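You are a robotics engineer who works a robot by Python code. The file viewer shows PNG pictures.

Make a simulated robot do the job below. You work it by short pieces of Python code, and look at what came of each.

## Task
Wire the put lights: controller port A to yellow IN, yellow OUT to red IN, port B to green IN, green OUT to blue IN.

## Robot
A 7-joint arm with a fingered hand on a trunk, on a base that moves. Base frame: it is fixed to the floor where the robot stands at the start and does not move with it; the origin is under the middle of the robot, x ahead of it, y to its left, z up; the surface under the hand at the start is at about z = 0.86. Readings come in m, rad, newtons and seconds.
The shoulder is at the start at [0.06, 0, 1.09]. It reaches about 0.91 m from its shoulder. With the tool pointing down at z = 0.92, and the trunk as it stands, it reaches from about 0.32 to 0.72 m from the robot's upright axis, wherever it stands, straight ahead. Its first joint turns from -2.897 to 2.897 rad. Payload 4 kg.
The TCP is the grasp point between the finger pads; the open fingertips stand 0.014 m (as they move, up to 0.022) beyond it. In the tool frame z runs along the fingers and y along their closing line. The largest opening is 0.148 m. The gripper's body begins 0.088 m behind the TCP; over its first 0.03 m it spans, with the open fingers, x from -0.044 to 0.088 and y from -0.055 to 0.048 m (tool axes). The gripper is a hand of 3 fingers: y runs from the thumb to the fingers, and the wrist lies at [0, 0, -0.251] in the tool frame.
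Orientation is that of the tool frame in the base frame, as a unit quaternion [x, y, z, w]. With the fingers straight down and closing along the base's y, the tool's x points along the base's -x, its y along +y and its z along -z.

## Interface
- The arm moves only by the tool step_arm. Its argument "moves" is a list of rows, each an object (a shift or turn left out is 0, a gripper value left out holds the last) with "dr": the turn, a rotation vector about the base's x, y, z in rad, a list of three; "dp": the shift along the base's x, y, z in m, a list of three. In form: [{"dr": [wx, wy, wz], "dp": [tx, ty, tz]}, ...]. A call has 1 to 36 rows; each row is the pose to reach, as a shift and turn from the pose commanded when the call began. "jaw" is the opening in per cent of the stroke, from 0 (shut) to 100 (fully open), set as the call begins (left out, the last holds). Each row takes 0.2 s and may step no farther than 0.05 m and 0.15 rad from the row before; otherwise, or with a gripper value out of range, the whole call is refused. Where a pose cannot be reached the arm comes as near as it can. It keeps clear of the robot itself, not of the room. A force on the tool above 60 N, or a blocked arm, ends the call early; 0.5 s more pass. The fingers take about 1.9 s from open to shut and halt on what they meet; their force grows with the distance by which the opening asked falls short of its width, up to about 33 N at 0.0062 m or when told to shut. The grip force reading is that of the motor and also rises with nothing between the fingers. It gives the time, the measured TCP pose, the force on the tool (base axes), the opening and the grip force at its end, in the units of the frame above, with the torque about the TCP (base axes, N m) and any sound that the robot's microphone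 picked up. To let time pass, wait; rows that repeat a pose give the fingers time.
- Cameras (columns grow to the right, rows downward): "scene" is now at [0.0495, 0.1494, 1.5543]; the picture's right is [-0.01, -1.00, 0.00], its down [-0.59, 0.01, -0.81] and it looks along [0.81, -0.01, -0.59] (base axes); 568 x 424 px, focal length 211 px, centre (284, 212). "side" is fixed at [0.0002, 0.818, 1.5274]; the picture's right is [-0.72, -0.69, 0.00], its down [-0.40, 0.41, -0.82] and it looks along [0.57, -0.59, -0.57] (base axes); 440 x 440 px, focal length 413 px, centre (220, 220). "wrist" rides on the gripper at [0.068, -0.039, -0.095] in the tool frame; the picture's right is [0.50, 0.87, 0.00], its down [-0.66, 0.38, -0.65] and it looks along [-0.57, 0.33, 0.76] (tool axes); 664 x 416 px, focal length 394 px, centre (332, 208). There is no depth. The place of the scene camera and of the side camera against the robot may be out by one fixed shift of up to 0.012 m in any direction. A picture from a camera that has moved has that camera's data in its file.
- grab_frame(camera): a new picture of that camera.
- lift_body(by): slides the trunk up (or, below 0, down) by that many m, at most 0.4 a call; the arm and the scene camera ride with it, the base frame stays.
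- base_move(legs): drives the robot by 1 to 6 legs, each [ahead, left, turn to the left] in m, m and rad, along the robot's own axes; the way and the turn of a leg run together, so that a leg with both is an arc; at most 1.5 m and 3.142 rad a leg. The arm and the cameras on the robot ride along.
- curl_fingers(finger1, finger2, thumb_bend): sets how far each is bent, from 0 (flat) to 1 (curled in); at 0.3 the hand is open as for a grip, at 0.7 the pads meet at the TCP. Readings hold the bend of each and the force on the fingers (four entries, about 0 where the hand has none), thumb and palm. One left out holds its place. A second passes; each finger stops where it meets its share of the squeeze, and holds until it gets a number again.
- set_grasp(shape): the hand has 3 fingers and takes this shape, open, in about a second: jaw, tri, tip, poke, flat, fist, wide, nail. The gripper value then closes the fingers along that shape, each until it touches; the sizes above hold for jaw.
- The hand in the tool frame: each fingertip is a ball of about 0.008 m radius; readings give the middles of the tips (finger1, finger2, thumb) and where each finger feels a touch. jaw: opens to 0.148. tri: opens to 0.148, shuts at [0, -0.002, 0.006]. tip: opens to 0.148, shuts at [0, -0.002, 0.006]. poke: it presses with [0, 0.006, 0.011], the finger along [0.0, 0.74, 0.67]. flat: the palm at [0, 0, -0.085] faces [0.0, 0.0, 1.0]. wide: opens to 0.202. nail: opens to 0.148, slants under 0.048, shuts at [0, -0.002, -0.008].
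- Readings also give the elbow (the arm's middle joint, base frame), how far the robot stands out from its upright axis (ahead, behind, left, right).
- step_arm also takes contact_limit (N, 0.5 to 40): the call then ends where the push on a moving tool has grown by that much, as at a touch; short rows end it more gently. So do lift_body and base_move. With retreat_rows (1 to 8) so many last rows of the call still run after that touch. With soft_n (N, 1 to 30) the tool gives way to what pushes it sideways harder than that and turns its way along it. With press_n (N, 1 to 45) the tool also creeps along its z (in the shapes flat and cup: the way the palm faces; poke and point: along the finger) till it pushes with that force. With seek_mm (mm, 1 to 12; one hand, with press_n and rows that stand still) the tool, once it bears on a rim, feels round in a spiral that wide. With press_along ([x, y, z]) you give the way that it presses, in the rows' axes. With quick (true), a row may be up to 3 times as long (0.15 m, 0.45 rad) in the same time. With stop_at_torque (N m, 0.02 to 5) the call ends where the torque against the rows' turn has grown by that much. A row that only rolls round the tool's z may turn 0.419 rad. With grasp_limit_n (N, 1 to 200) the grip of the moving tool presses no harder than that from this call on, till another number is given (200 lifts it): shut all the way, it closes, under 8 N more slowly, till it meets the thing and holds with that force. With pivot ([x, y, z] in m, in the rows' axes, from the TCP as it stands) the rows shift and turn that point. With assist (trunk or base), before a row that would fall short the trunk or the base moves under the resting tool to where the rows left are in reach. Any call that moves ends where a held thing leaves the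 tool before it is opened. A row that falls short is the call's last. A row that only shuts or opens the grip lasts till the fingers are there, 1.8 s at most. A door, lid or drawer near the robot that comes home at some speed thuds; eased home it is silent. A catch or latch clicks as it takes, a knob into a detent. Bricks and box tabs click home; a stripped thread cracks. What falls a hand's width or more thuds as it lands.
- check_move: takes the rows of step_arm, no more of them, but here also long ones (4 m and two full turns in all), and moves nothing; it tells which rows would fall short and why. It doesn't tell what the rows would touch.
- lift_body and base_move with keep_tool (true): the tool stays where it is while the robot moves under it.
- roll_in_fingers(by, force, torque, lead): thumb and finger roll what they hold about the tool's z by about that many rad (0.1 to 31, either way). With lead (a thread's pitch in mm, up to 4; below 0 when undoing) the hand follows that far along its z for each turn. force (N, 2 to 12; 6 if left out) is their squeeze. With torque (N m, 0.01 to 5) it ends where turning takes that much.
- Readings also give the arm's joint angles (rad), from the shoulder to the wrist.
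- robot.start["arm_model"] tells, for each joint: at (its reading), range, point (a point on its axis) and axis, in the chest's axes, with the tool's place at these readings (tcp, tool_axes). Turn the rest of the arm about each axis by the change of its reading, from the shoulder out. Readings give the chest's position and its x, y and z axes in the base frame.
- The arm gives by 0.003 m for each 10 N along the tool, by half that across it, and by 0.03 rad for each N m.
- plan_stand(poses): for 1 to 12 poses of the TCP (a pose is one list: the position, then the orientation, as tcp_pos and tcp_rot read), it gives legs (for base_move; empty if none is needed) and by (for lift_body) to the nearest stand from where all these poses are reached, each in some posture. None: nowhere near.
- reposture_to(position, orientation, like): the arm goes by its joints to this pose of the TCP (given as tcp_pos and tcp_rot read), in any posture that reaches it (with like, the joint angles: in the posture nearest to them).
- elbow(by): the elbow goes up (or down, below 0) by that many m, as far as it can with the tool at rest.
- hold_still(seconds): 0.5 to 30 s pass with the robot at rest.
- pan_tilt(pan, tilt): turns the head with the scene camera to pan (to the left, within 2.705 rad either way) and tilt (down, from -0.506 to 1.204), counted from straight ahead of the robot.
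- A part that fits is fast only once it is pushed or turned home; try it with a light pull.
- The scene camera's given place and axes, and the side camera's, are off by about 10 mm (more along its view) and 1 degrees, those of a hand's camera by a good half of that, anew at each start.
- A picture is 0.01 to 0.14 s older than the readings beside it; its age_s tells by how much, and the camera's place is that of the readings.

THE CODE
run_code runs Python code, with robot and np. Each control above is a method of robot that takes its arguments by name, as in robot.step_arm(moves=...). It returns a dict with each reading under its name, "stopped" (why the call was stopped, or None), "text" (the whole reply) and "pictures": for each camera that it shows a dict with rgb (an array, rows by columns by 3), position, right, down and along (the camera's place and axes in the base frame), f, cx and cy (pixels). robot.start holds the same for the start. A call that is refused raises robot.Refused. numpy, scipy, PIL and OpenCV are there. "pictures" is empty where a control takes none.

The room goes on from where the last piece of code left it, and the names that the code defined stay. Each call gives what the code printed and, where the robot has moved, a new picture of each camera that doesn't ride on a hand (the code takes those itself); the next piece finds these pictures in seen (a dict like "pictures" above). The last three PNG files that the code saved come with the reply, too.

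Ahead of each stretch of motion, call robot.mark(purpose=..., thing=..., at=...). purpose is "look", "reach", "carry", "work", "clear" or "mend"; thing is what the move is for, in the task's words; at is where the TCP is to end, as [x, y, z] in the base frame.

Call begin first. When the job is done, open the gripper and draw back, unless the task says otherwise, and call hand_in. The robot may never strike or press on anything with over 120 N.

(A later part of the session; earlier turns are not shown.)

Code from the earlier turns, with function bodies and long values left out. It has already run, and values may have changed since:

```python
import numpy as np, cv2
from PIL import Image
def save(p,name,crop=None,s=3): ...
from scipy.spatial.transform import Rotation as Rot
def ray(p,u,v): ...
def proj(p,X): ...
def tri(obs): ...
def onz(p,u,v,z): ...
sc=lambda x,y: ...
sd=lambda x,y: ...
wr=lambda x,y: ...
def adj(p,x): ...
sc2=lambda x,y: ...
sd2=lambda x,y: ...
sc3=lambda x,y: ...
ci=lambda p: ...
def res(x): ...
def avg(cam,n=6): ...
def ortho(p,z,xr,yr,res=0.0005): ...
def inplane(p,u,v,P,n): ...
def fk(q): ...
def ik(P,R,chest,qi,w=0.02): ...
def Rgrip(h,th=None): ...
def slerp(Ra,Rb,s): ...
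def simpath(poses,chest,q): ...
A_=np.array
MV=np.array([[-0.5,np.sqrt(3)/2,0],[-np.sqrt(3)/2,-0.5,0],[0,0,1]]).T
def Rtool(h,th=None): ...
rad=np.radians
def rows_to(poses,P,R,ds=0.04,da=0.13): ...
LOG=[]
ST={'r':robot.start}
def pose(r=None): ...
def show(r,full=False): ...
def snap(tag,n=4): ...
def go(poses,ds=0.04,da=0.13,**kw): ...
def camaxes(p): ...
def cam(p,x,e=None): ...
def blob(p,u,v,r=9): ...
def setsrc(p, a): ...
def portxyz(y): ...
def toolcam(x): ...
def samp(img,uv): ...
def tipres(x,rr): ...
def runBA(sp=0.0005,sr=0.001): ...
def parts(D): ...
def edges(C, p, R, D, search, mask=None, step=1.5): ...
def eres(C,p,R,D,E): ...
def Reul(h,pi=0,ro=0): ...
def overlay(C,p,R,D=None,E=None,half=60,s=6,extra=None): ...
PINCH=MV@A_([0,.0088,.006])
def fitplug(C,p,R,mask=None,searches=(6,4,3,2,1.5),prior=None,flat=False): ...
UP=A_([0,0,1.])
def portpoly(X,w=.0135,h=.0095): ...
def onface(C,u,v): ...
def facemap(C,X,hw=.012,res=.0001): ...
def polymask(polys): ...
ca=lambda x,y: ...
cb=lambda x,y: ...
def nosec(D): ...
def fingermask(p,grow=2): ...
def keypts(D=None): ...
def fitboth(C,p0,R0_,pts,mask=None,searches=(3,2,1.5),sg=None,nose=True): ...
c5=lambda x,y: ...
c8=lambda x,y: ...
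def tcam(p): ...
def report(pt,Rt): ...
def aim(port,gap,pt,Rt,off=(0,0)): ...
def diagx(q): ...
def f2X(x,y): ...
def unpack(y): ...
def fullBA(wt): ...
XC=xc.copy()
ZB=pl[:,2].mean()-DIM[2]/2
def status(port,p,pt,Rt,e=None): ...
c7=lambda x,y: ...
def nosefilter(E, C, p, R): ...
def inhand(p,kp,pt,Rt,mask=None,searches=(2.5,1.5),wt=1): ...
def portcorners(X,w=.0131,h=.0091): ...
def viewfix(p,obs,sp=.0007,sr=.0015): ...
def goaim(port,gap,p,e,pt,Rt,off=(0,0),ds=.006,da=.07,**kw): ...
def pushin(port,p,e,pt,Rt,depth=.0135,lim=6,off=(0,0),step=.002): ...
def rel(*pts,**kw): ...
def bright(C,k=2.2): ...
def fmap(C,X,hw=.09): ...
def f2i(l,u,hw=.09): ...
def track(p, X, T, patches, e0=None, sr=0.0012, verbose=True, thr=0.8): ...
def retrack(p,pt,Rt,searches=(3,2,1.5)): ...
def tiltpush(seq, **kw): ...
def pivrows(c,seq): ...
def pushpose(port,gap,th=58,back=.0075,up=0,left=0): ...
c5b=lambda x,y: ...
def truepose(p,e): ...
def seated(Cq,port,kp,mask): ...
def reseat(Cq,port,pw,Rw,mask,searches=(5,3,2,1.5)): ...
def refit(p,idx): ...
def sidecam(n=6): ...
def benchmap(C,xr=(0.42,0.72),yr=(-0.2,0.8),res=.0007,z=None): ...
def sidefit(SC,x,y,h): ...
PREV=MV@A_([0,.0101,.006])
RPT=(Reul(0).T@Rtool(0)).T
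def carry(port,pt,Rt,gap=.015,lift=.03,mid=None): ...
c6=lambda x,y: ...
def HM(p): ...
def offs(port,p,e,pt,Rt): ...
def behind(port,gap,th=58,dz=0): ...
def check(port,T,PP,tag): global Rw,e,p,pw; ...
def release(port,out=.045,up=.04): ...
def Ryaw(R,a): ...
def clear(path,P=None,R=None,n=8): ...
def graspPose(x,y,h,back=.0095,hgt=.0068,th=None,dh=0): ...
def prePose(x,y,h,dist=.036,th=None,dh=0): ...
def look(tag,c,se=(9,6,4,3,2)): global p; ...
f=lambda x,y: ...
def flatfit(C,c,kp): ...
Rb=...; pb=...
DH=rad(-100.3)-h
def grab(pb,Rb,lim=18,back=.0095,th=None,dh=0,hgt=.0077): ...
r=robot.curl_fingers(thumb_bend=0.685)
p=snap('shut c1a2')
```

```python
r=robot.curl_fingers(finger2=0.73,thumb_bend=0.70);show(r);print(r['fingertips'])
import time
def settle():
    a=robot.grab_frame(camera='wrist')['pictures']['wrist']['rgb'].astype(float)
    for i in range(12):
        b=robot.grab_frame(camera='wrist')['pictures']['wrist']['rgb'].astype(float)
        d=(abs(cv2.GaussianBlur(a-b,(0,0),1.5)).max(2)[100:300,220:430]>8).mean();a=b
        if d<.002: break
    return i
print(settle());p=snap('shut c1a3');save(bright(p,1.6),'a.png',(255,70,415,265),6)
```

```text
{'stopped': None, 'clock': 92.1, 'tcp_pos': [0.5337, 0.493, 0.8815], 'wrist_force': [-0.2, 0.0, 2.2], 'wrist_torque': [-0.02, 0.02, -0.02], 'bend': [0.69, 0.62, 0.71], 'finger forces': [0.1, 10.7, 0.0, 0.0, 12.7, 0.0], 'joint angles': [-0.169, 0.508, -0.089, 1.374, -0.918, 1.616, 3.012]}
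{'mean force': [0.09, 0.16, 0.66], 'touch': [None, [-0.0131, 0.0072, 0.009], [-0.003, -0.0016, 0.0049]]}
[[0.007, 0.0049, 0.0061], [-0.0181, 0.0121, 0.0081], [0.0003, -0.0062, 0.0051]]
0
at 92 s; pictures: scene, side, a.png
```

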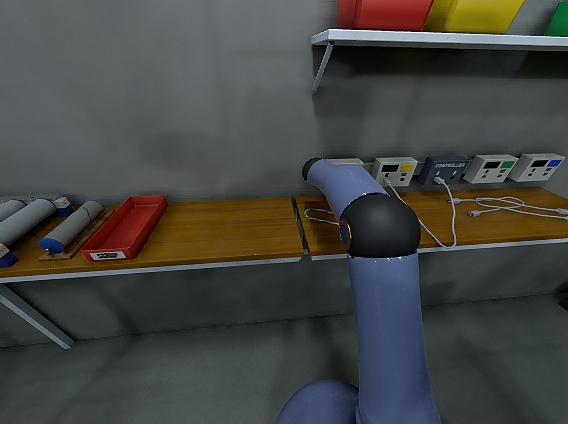

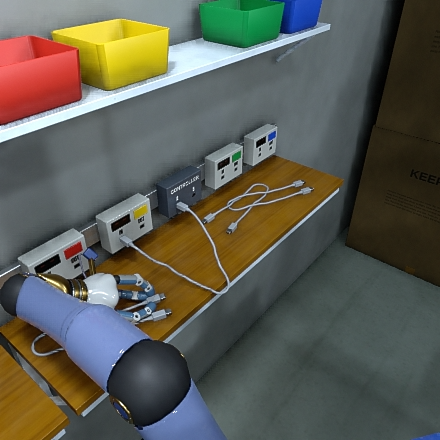

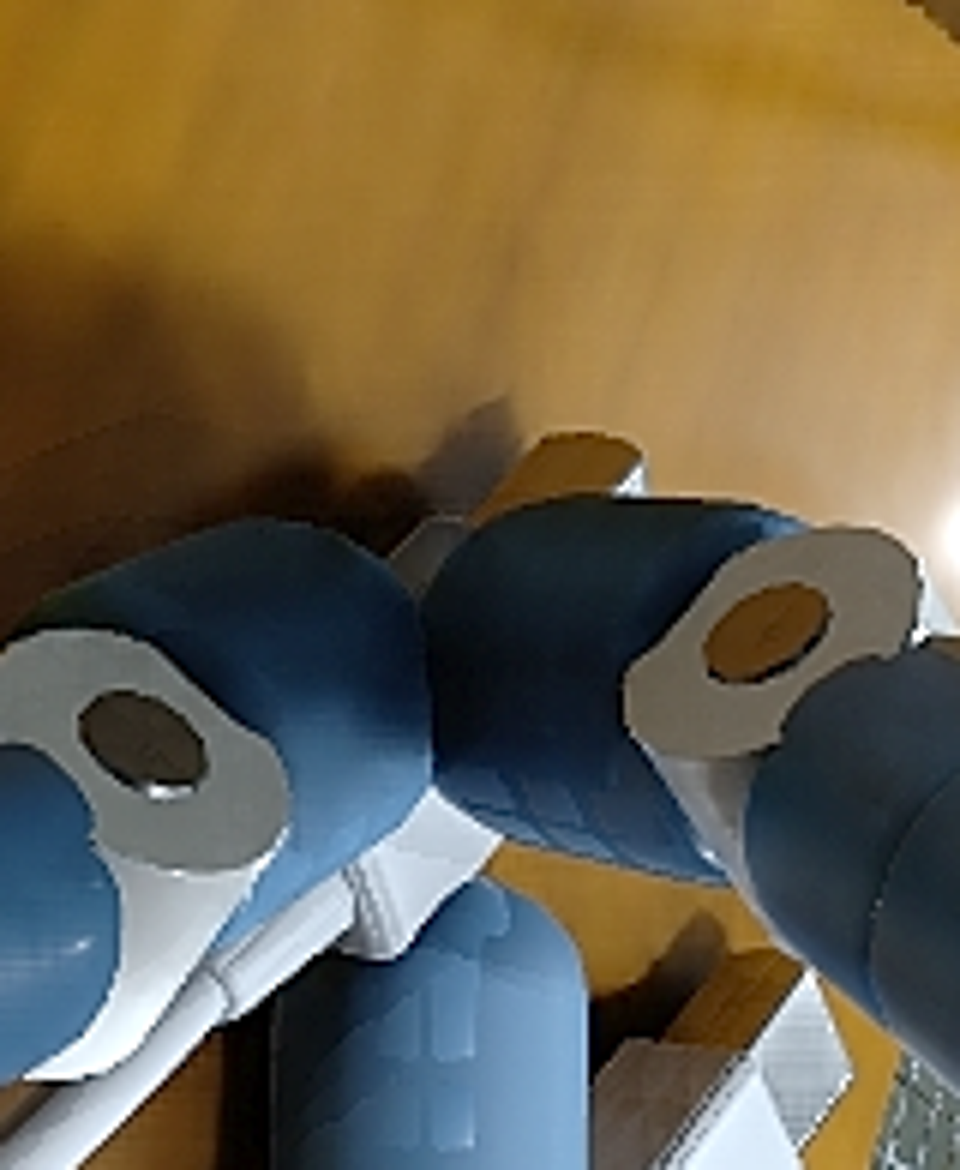

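```python
import inspect
names=[k for k,v in globals().items() if inspect.isfunction(v)]
p=snap('c1a_again',6)
save(bright(p,1.5),'b.png',(255,70,415,265),6)
save(p,'a.png',None,2)
SC_=robot.grab_frame(camera='side')['pictures']['side']
Image.fromarray(SC_['rgb']).resize((1320,1320),Image.BICUBIC).save('c.png')
print(ST['r']['text'])
print(MV,PINCH,RPT)
```

```text
clock: 92.1
tcp_pos: [0.5337, 0.493, 0.8815]
tcp_rot: [0.716, -0.502, 0.205, 0.44]
wrist_force: [-0.2, 0.0, 2.2]
mean force: [0.09, 0.16, 0.66]
wrist_torque: [-0.02, 0.02, -0.02]
finger_gap: 0.0
finger_force: 12.0
shape: fingers
bend: [0.69, 0.62, 0.71]
finger forces: [0.1, 10.7, 0.0, 0.0, 12.7, 0.0]
fingertips: [[0.007, 0.0049, 0.0061], [-0.0181, 0.0121, 0.0081], [0.0003, -0.0062, 0.0051]]
touch: [-, [-0.0131, 0.0072, 0.009], [-0.003, -0.0016, 0.0049]]
joint angles: [-0.169, 0.508, -0.089, 1.374, -0.918, 1.616, 3.012]
elbow: [0.2512, 0.6789, 1.0776]
trunk travel left (down, up): [-0.237, 0.353]
robot x, y, heading: [-0.0011, 0.6459, -0.004]
stands out: [0.641, 0.285, 0.329, 0.295]
chest position: [-0.001, 0.6459, 0.8012]
chest axes: [[1.0, 0.0006, 0.0001], [-0.0006, 1.0, -0.0001], [-0.0001, 0.0001, 1.0]]
head pan, tilt: [-0.014, 0.628]
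[[-0.5   -0.866  0.   ]
 [ 0.866 -0.5    0.   ]
 [ 0.     0.     1.   ]] [-0.0076 -0.0044  0.006 ] [[ 0.4589  0.5     0.7344]
 [ 0.265  -0.866   0.424 ]
 [ 0.848   0.     -0.5299]]
at 92 s; pictures: b.png, a.png, c.png
```

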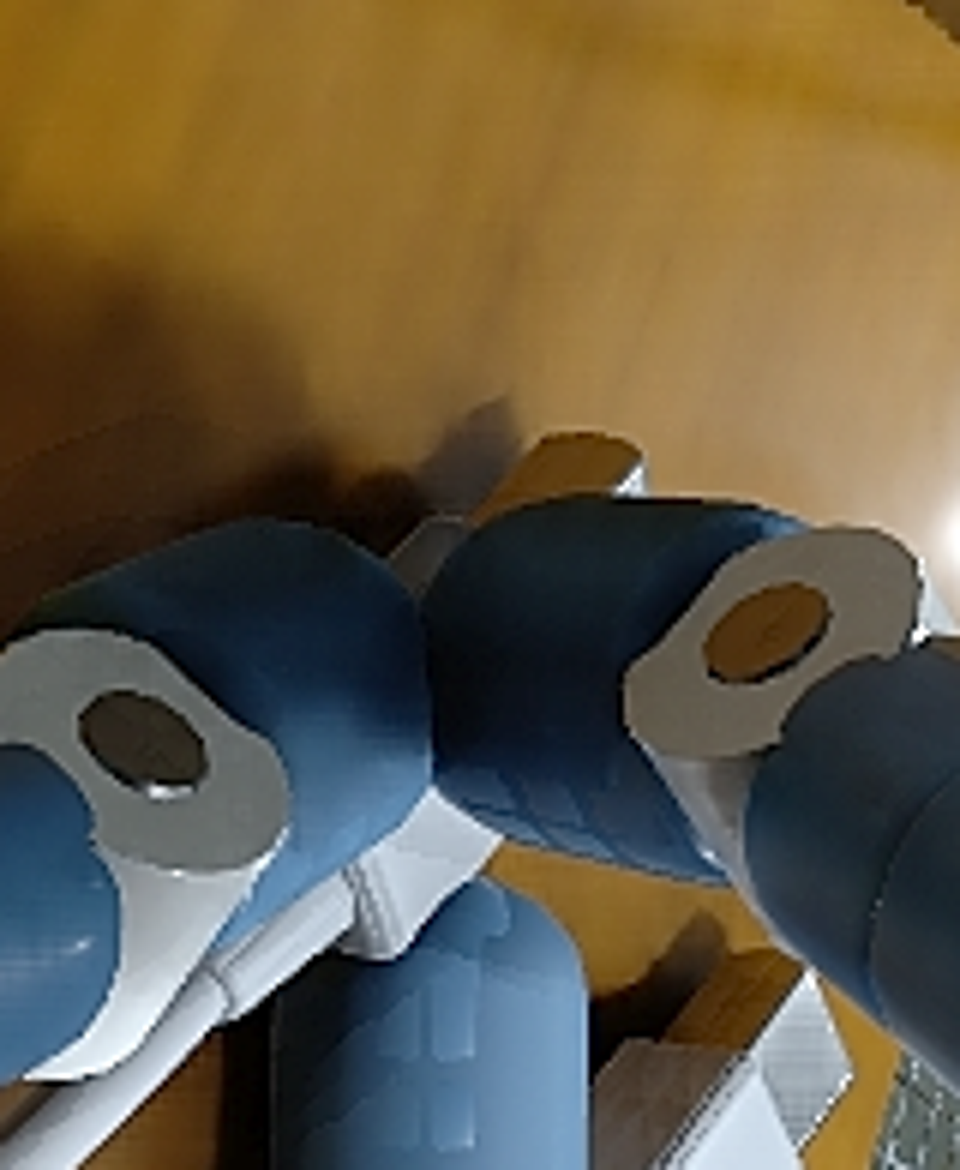

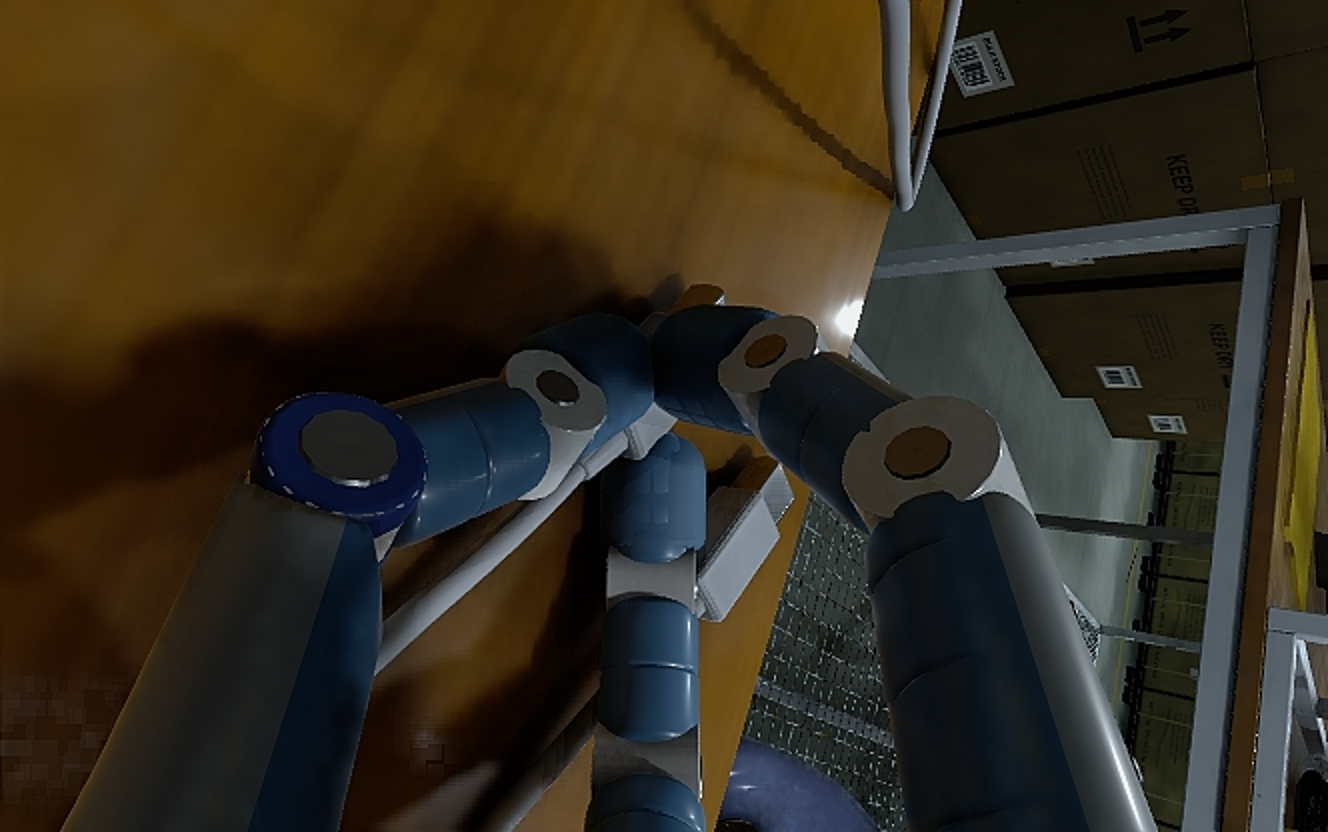

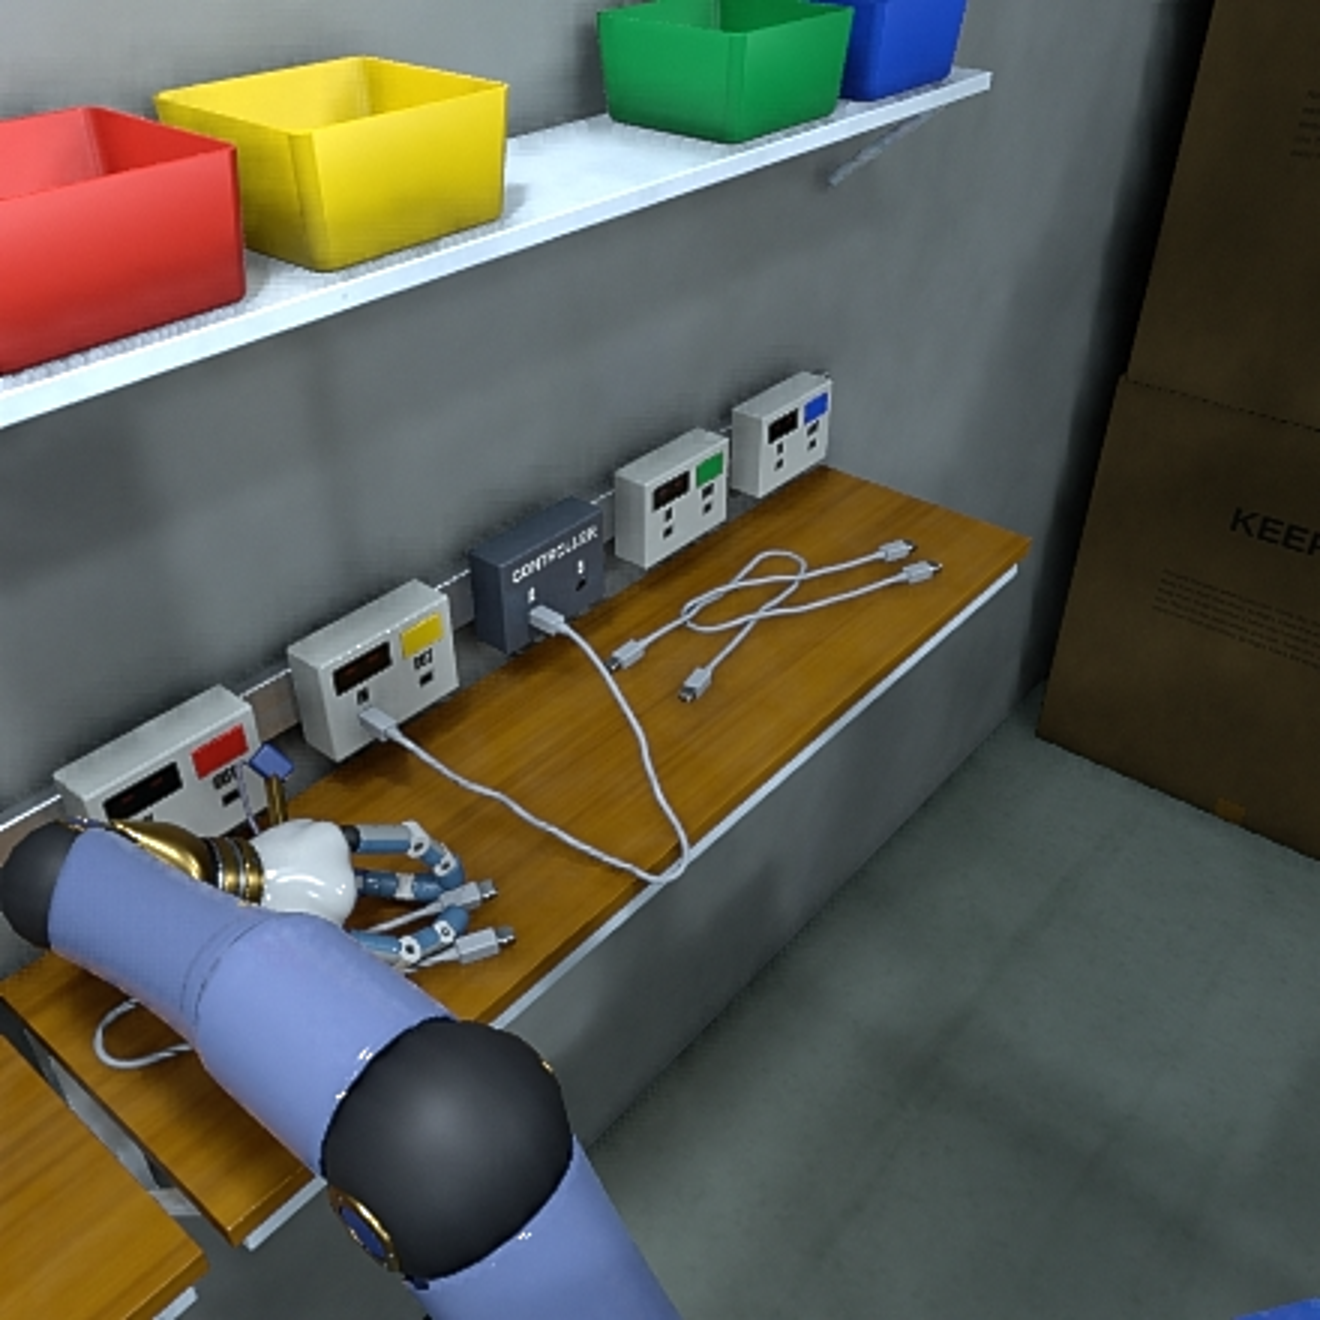

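```python
P,R=pose()
for t in ST['r']['fingertips']: print(P+R@A_(t)-[0,0,ZB])
for t in ST['r']['touch']:
    if t: print('touch',P+R@A_(t)-[0,0,ZB])
print('pb',pb,np.degrees(Rot.from_matrix(Rb).as_euler('ZYX')))
print(PREV, P+R@PREV-[0,0,ZB])
print([l['tag'] for l in LOG])
for l in LOG[-5:]: print(l['tag'],l['P'],l['tips'].tolist())
SC=sidecam()
im=benchmap(SC,(0.44,0.64),(0.42,0.62),res=.00025);Image.fromarray(im).save('c.png')
a=sidefit(SC,.532,.483,rad(-105));print(a[0],np.degrees(Rot.from_matrix(a[1]).as_euler('ZYX')),a[3])
```

```text
[0.5313 0.4836 0.0233]
[0.5142 0.4947 0.0069]
[0.5386 0.4893 0.0142]
touch [0.5205 0.4917 0.008 ]
touch [0.5332 0.4907 0.0138]
pb [0.5323 0.4848 0.8684] [-111.2881    0.        0.    ]
[-0.0087 -0.005   0.006 ] [0.5337 0.4932 0.0076]
['start', 'base1', 'high', 'low', 'pre c2a', 'at c2a', 'shut c2a', 'firm c2a', 'firm2 c2a', 'lift c2a', 'pre A', 'pre A2', 'near A', 'in A', 'in A2', 'back A', 'near A3', 'in A3', 'in A4', 'in A5', 'open A', 'regrip A', 'relief A', 'push A', 'open A2', 'boot A', 'boot A2', 'seat A', 'seat A2', 'pull A', 'pre c2b', 'at c2b', 'shut c2b', 'pre yIN', 'pre yIN2', 'near yIN', 'near yIN2', 'in yIN', 'push yIN', 'behind yIN', 'boot yIN', 'seat yIN', 'left yIN', 'pre c1a', 'at c1a', 'shut c1a', 'shut c1a2', 'shut c1a3', 'c1a_again']
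at c1a [0.5331 0.4931 0.8811] [[0.0173, 0.0101, 0.0063], [-0.0172, 0.0098, 0.0058], [0.0005, -0.0201, 0.0061]]
shut c1a [0.5334 0.4932 0.881 ] [[0.008, 0.0044, 0.0061], [-0.0158, 0.0151, 0.0088], [0.0002, -0.0062, 0.0059]]
shut c1a2 [0.5334 0.4932 0.881 ] [[0.007, 0.0038, 0.006], [-0.0166, 0.015, 0.0092], [-0.0013, -0.0125, 0.0061]]
shut c1a3 [0.5337 0.493  0.8815] [[0.007, 0.0049, 0.0061], [-0.0181, 0.0121, 0.0081], [0.0003, -0.0062, 0.0051]]
c1a_again [0.5337 0.493  0.8815] [[0.007, 0.0049, 0.0061], [-0.0181, 0.0121, 0.0081], [0.0003, -0.0062, 0.0051]]
[0.5338 0.4864 0.8683] [-120.7337    0.0016   -0.0031] 0.3532398101016212
at 92 s; pictures: c.png
```

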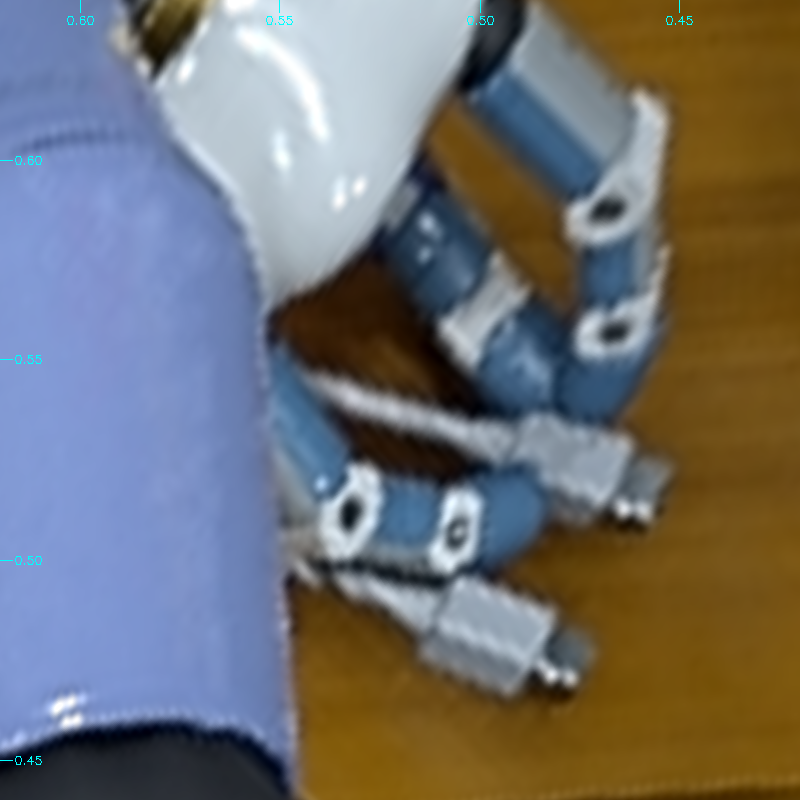

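```python
robot.mark(purpose='mend',thing='plug for red IN',at=pose()[0].tolist())
r=robot.curl_fingers(finger1=0.66,thumb_bend=0.655);show(r);print(r['fingertips'],r['touch'])
settle();p=snap('c1a_open',6)
save(bright(p,1.5),'b.png',(255,70,415,265),6)
P,R=pose()
for t in ST['r']['fingertips']: print(P+R@A_(t)-[0,0,ZB])
```

```text
{'stopped': None, 'clock': 93.2, 'tcp_pos': [0.5336, 0.4928, 0.8811], 'wrist_force': [-0.2, 0.3, 0.1], 'wrist_torque': [0.02, 0.02, 0.0], 'bend': [0.66, 0.62, 0.65], 'finger forces': [0.0, 0.2, 0.0, 0.0, 0.0, 0.1], 'joint angles': [-0.169, 0.508, -0.089, 1.375, -0.918, 1.614, 3.014]}
{'mean force': [-0.11, 0.15, 0.85]}
Traceback (most recent call last):
  File "code84", line 2, in <module>
    r=robot.curl_fingers(finger1=0.66,thumb_bend=0.655);show(r);print(r['fingertips'],r['touch'])
                                                                                      ~^^^^^^^^^
KeyError: 'touch'
at 93 s; pictures: scene, side
```

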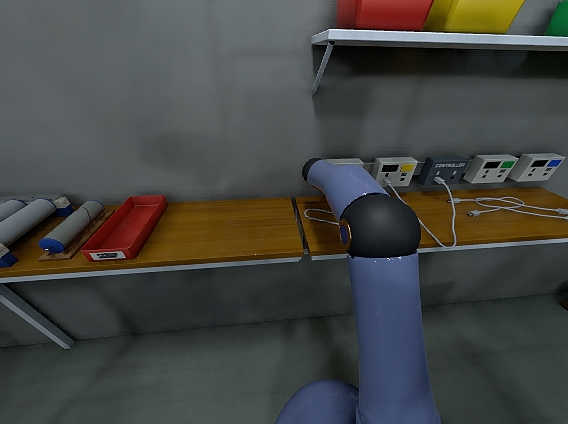

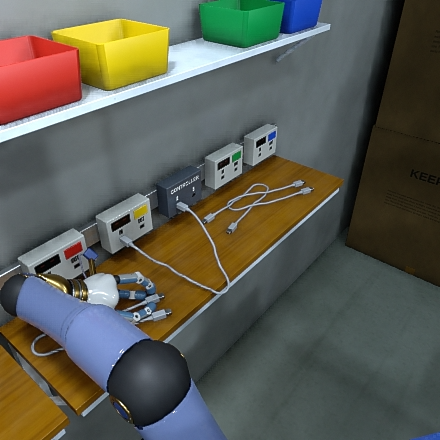

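```python
print(r['fingertips'])
p=snap('c1a_open',6)
save(bright(p,1.5),'b.png',(255,70,415,265),6)
P,R=pose()
for t in ST['r']['fingertips']: print(P+R@A_(t)-[0,0,ZB])
```

```text
[[0.0137, 0.0077, 0.0062], [-0.0181, 0.0121, 0.0081], [-0.0001, -0.0171, 0.0063]]
[0.5314 0.4794 0.029 ]
[0.5141 0.4945 0.0065]
[0.548  0.4895 0.0083]
at 93 s; pictures: b.png
```

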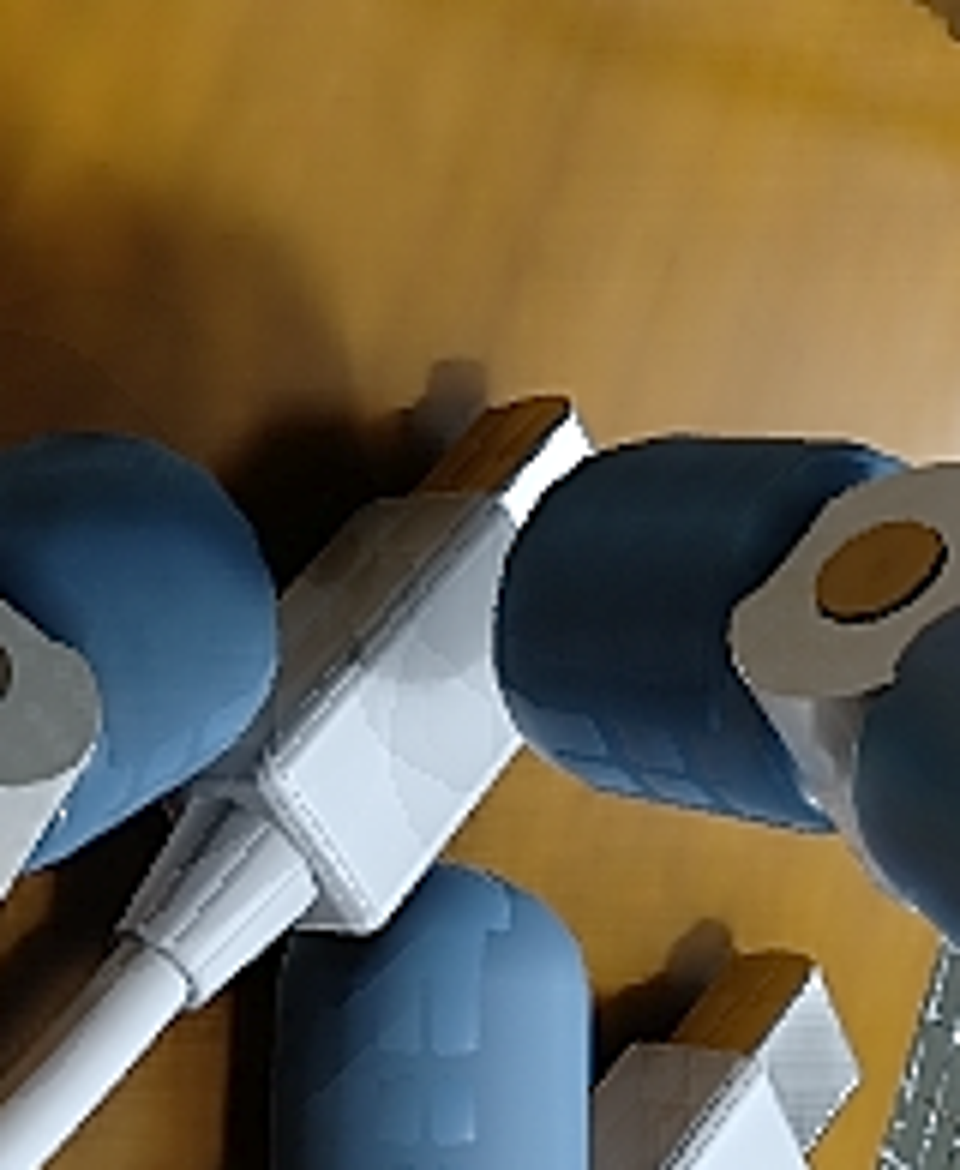

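```python
C=cam(p,XC)
kp={k:c6(*v) for k,v in dict(ntl=(572,400),nbl=(490,412),ftl=(503,505),fbl=(378,500),rtl=(270,775),rtr=(370,922),boot=(155,968)).items()}
pb,Rb=flatfit(C,(.532,.485,rad(-112)),kp)
P,R=pose()
for t in ST['r']['fingertips']: print(Rb.T@(P+R@A_(t)-pb))
h=np.arctan2(Rb[1,0],Rb[0,0])
Pg,Rg=graspPose(pb[0],pb[1],h,dh=rad(-100)-h,hgt=.0077);print(Pg,P,np.degrees(Rot.from_matrix(Rg@R.T).as_rotvec()))
```

```text
[0.5278 0.4818 0.8682] -106.61363954619861 [ 0.3  1.  -0.1  0.7 -0.8 -2.2 -0.8  0.5 -0.4 -1.8  1.1  1.9  0.7  0.1 -0.2]
[0.0013 0.0041 0.023 ]
[-0.0082 -0.0168  0.0005]
[-0.0131  0.0171  0.0023]
[0.5305 0.4907 0.8816] [0.5336 0.4928 0.8811] [0.0712 0.0014 0.0623]
at 93 s; pictures: none, as the robot has not moved
```

```python
Pg,Rg=graspPose(pb[0],pb[1],h,back=.0085,dh=rad(-100)-h,hgt=.0077)
Pg=Pg+Rb[:,1]*.0005
robot.mark(purpose='reach',thing='plug for red IN',at=Pg.tolist())
r=go([(Pg,R)],ds=.006,grasp_limit_n=18)
P,R=pose()
for t in r['fingertips']: print(Rb.T@(P+R@A_(t)-pb))
r=robot.curl_fingers(finger1=0.70,finger2=0.73,thumb_bend=0.72);show(r);print(r['fingertips'],r.get('touch'))
settle();p=snap('shut c1a4',6)
save(bright(p,1.5),'b.png',(255,70,415,265),6)
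```

```text
{'stopped': None, 'clock': 93.7, 'tcp_pos': [0.5311, 0.49, 0.8828], 'wrist_force': [0.1, -0.7, 0.2], 'wrist_torque': [0.03, 0.02, 0.04], 'bend': [0.66, 0.62, 0.65], 'finger forces': [0.0, 0.1, 0.1, 0.0, 0.0, 0.1], 'joint angles': [-0.166, 0.499, -0.091, 1.386, -0.918, 1.607, 3.012]}
{"joints allow a turn about the tool's z of": [0.0, -6.109]}
[0.0047 0.0025 0.0247]
[-0.0051 -0.0179  0.0018]
[-0.0096  0.0155  0.004 ]
{'stopped': None, 'clock': 95.0, 'tcp_pos': [0.5311, 0.4901, 0.8827], 'wrist_force': [-0.4, 0.1, -0.1], 'wrist_torque': [0.0, -0.03, -0.04], 'bend': [0.68, 0.62, 0.73], 'finger forces': [0.1, 10.5, 0.0, 0.0, 12.8, 0.0], 'joint angles': [-0.166, 0.499, -0.091, 1.384, -0.918, 1.609, 3.012]}
{'mean force': [-0.01, -0.13, -0.01], 'touch': [None, [-0.0139, 0.0112, 0.0086], [-0.0033, 0.0013, 0.005]]}
[[0.0072, 0.008, 0.0073], [-0.0164, 0.0138, 0.0072], [-0.0002, -0.0018, 0.0027]] [None, [-0.0139, 0.0112, 0.0086], [-0.0033, 0.0013, 0.005]]
at 95 s; pictures: scene, side, b.png
```

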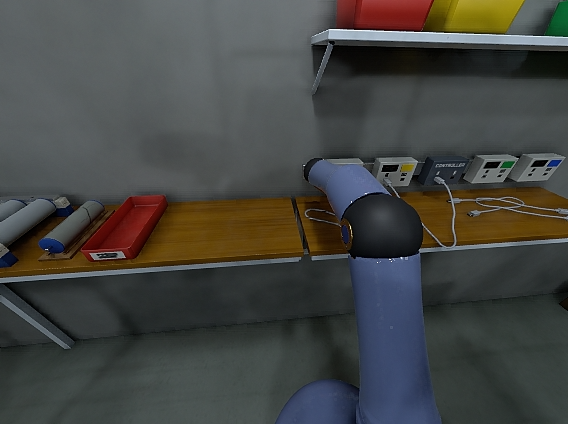

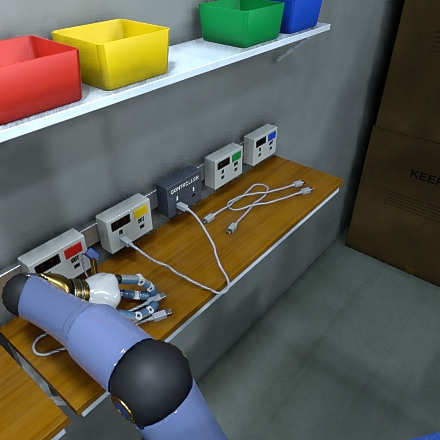

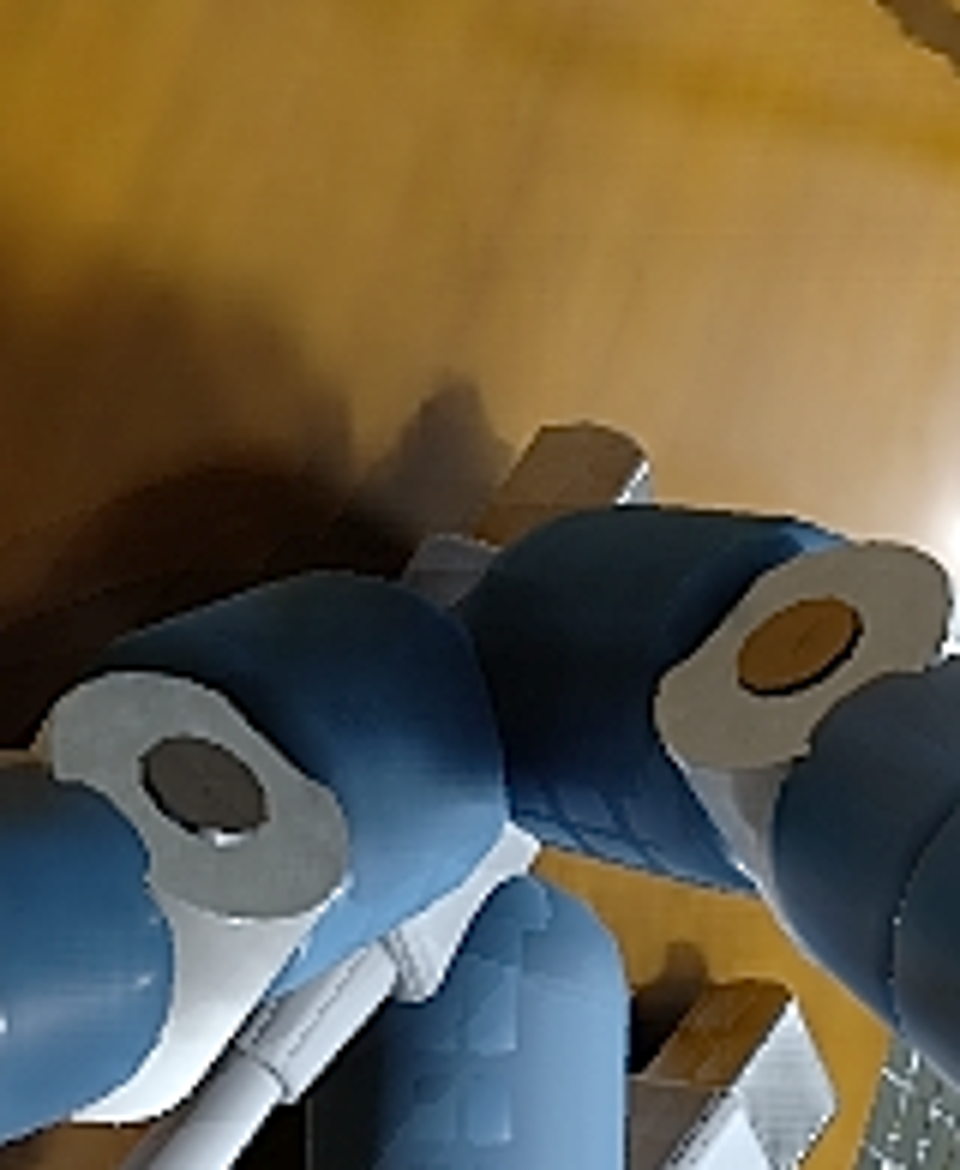

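```python
for l in LOG:
    if l['tag'] in ('at c2a','shut c2a','firm c2a','firm2 c2a','lift c2a','at c2b','shut c2b','pre yIN','at c1a','shut c1a'):
        print(l['tag'],l['P'],l['tips'].tolist(),[round(float((l['P']+l['R']@t)[2]-ZB)*1e3,1) for t in l['tips']])
ims=[np.array(Image.fromarray(bright(l,1.5)['rgb']).crop((255,70,415,265)).resize((480,585),Image.BICUBIC)) for l in LOG if l['tag'] in('at c2b','shut c2b','at c1a')]
Image.fromarray(np.hstack(ims)).save('a.png')
```

```text
at c2a [0.5998 0.3424 0.8796] [[0.0174, 0.0091, 0.0059], [-0.0166, 0.0095, 0.0054], [-0.0008, -0.0195, 0.0061]] [30.1, 6.5, 5.3]
shut c2a [0.6006 0.3422 0.8793] [[0.005, 0.0034, 0.0044], [-0.0138, 0.0093, 0.0065], [0.0, -0.0143, 0.0059]] [19.6, 7.4, 7.9]
firm c2a [0.6005 0.3419 0.8795] [[0.009, 0.0046, 0.0051], [-0.0141, 0.0096, 0.0073], [0.0, -0.0143, 0.0059]] [22.7, 7.1, 8.1]
firm2 c2a [0.5997 0.3412 0.8776] [[0.009, 0.0046, 0.0051], [-0.0132, 0.0109, 0.0082], [0.0002, -0.0118, 0.0079]] [20.8, 5.8, 6.2]
lift c2a [0.6016 0.3429 0.912 ] [[0.009, 0.0046, 0.0051], [-0.0139, 0.0097, 0.0081], [0.0002, -0.0118, 0.0079]] [55.2, 39.3, 40.6]
at c2b [0.5501 0.3556 0.8807] [[0.0173, 0.0094, 0.0062], [-0.0171, 0.01, 0.0061], [0.0, -0.0208, 0.0048]] [31.9, 6.9, 7.2]
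shut c2b [0.5501 0.3554 0.8808] [[0.0078, 0.0042, 0.0069], [-0.0101, 0.0083, 0.0058], [0.0002, -0.016, 0.0084]] [22.4, 11.6, 7.6]
pre yIN [0.6103 0.4437 0.9512] [[0.0074, 0.0042, 0.0058], [-0.0118, 0.0079, 0.0075], [0.0002, -0.016, 0.0084]] [93.2, 77.3, 81.2]
at c1a [0.5331 0.4931 0.8811] [[0.0173, 0.0101, 0.0063], [-0.0172, 0.0098, 0.0058], [0.0005, -0.0201, 0.0061]] [32.6, 7.4, 7.5]
shut c1a [0.5334 0.4932 0.881 ] [[0.008, 0.0044, 0.0061], [-0.0158, 0.0151, 0.0088], [0.0002, -0.0062, 0.0059]] [23.3, 9.0, 13.2]
at 95 s; pictures: a.png
```

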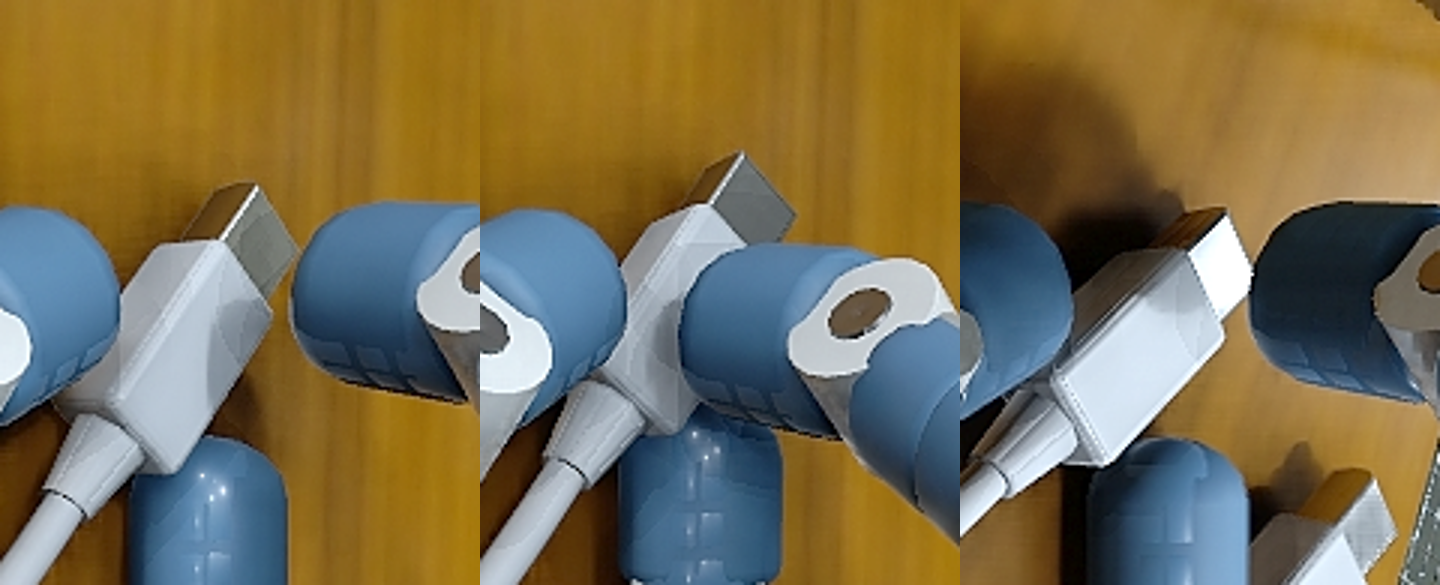

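```python
P,R=pose()
robot.mark(purpose='mend',thing='plug for red IN',at=(P-UP*.002).tolist())
r=go([(P,R),(P,R),(P,R),(P-UP*.001,R),(P-UP*.002,R)],ds=.006,jaw=12.5);print(r['fingertips'],r.get('touch'))
P,R=pose();print([round(float((P+R@A_(t))[2]-ZB)*1e3,1) for t in r['fingertips']])
settle();p=snap('c1a_even',6)
save(bright(p,1.5),'b.png',(255,70,415,265),6)
```

```text
{'stopped': None, 'clock': 97.2, 'tcp_pos': [0.5309, 0.4892, 0.8807], 'wrist_force': [0.4, 0.5, 0.2], 'wrist_torque': [-0.01, 0.0, -0.04], 'bend': [0.65, 0.65, 0.65], 'finger forces': [0.0, 0.2, 0.0, 0.0, 0.2, 0.0], 'joint angles': [-0.194, 0.503, -0.133, 1.389, -0.902, 1.593, 3.009]}
{"joints allow a turn about the tool's z of": [0.0, -6.109]}
[[0.0153, 0.0089, 0.0064], [-0.0154, 0.0096, 0.0058], [0.0002, -0.0171, 0.0063]] None
[30.2, 8.2, 8.1]
at 97 s; pictures: scene, side, b.png
```

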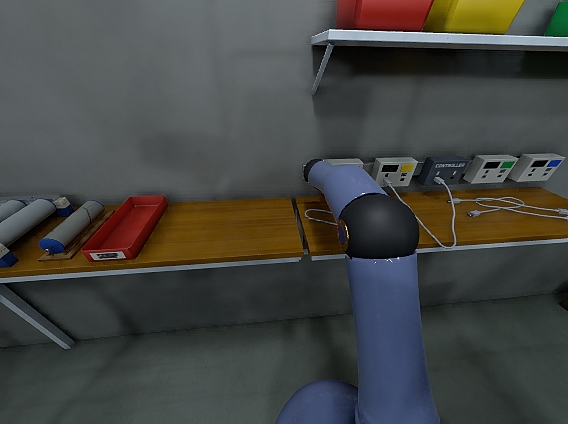

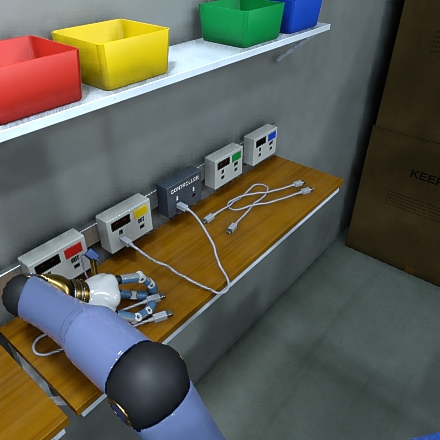

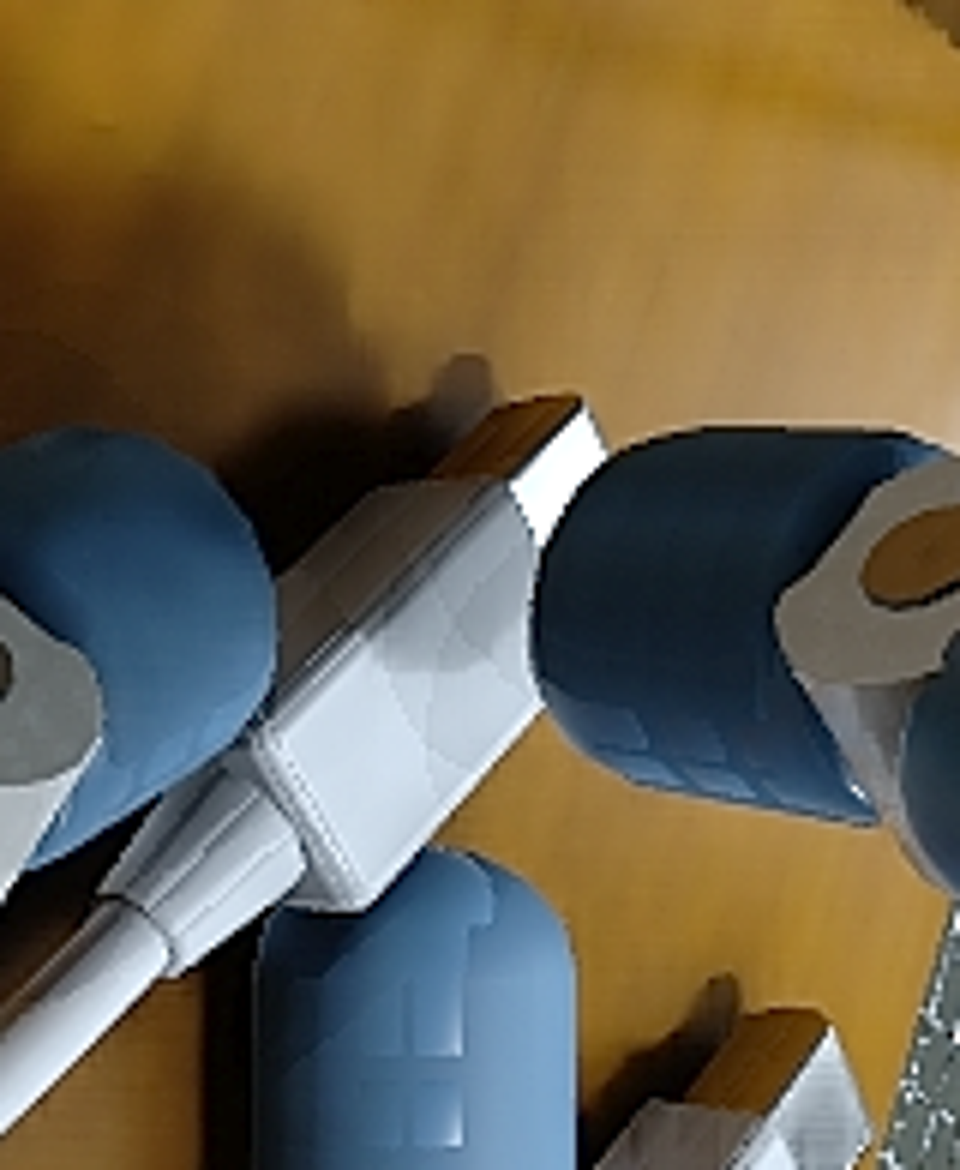

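```python
C=cam(p,XC)
kp={k:c6(*v) for k,v in dict(ntl=(583,397),nbl=(500,407),ftl=(503,482),fbl=(382,490),rtl=(259,738),rtr=(362,900),boot=(137,935)).items()}
pb,Rb=flatfit(C,(.528,.482,rad(-108)),kp)
P,R=pose()
for t in ST['r']['fingertips']: print(Rb.T@(P+R@A_(t)-pb))
```

```text
[0.5267 0.4778 0.8685] -109.87222937179614 [-0.2  0.5 -0.5  0.6  0.1 -0.9 -0.9 -0.2  0.2 -1.4  0.3  1.7  0.8 -0.2  0.2]
[0.0024 0.0025 0.0238]
[-0.009  -0.0156  0.0019]
[-0.0138  0.0149  0.0018]
at 97 s; pictures: none, as the robot has not moved
```

```python
Pg=P+Rb[:,0]*.0045+Rb[:,1]*.0002+UP*.0002
robot.mark(purpose='reach',thing='plug for red IN',at=Pg.tolist())
r=go([(P,R),(P+Rb[:,0]*.002+UP*.0002,R),(Pg,R)],ds=.006,jaw=15)
P,R=pose()
for t in r['fingertips']: print(Rb.T@(P+R@A_(t)-pb))
r=robot.curl_fingers(finger1=0.70,finger2=0.73,thumb_bend=0.675);show(r);print(r['fingertips'],r.get('touch'))
settle();p=snap('shut c1a5',6)
save(bright(p,1.5),'b.png',(255,70,415,265),6)
```

```text
{'stopped': None, 'clock': 98.3, 'tcp_pos': [0.5294, 0.4862, 0.8797], 'wrist_force': [1.1, 0.0, 1.3], 'wrist_torque': [0.05, -0.02, 0.02], 'bend': [0.64, 0.64, 0.64], 'finger forces': [0.0, 0.1, 0.0, 0.0, 0.7, 0.1], 'joint angles': [-0.188, 0.497, -0.136, 1.4, -0.904, 1.585, 3.007]}
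{'touch': [None, None, [-0.006, -0.0205, 0.0158]], "joints allow a turn about the tool's z of": [0.0, -6.109]}
[0.0065 0.002  0.0251]
[-0.0062 -0.0171  0.0001]
[-0.0123  0.0155 -0.0001]
{'stopped': None, 'clock': 99.6, 'tcp_pos': [0.5296, 0.4859, 0.8794], 'wrist_force': [0.4, 0.3, 0.2], 'wrist_torque': [-0.01, -0.01, -0.02], 'bend': [0.7, 0.67, 0.65], 'finger forces': [0.1, 3.7, 0.1, 0.1, 4.0, 0.0], 'joint angles': [-0.188, 0.497, -0.136, 1.398, -0.904, 1.585, 3.007]}
{'mean force': [-0.12, 0.06, 0.34], 'touch': [None, [-0.0088, 0.0012, 0.0072], [-0.0028, -0.0121, 0.0053]]}
[[0.0077, 0.0044, 0.0061], [-0.0109, 0.0078, 0.0069], [-0.0001, -0.0169, 0.0063]] [None, [-0.0088, 0.0012, 0.0072], [-0.0028, -0.0121, 0.0053]]
at 100 s; pictures: scene, side, b.png
```

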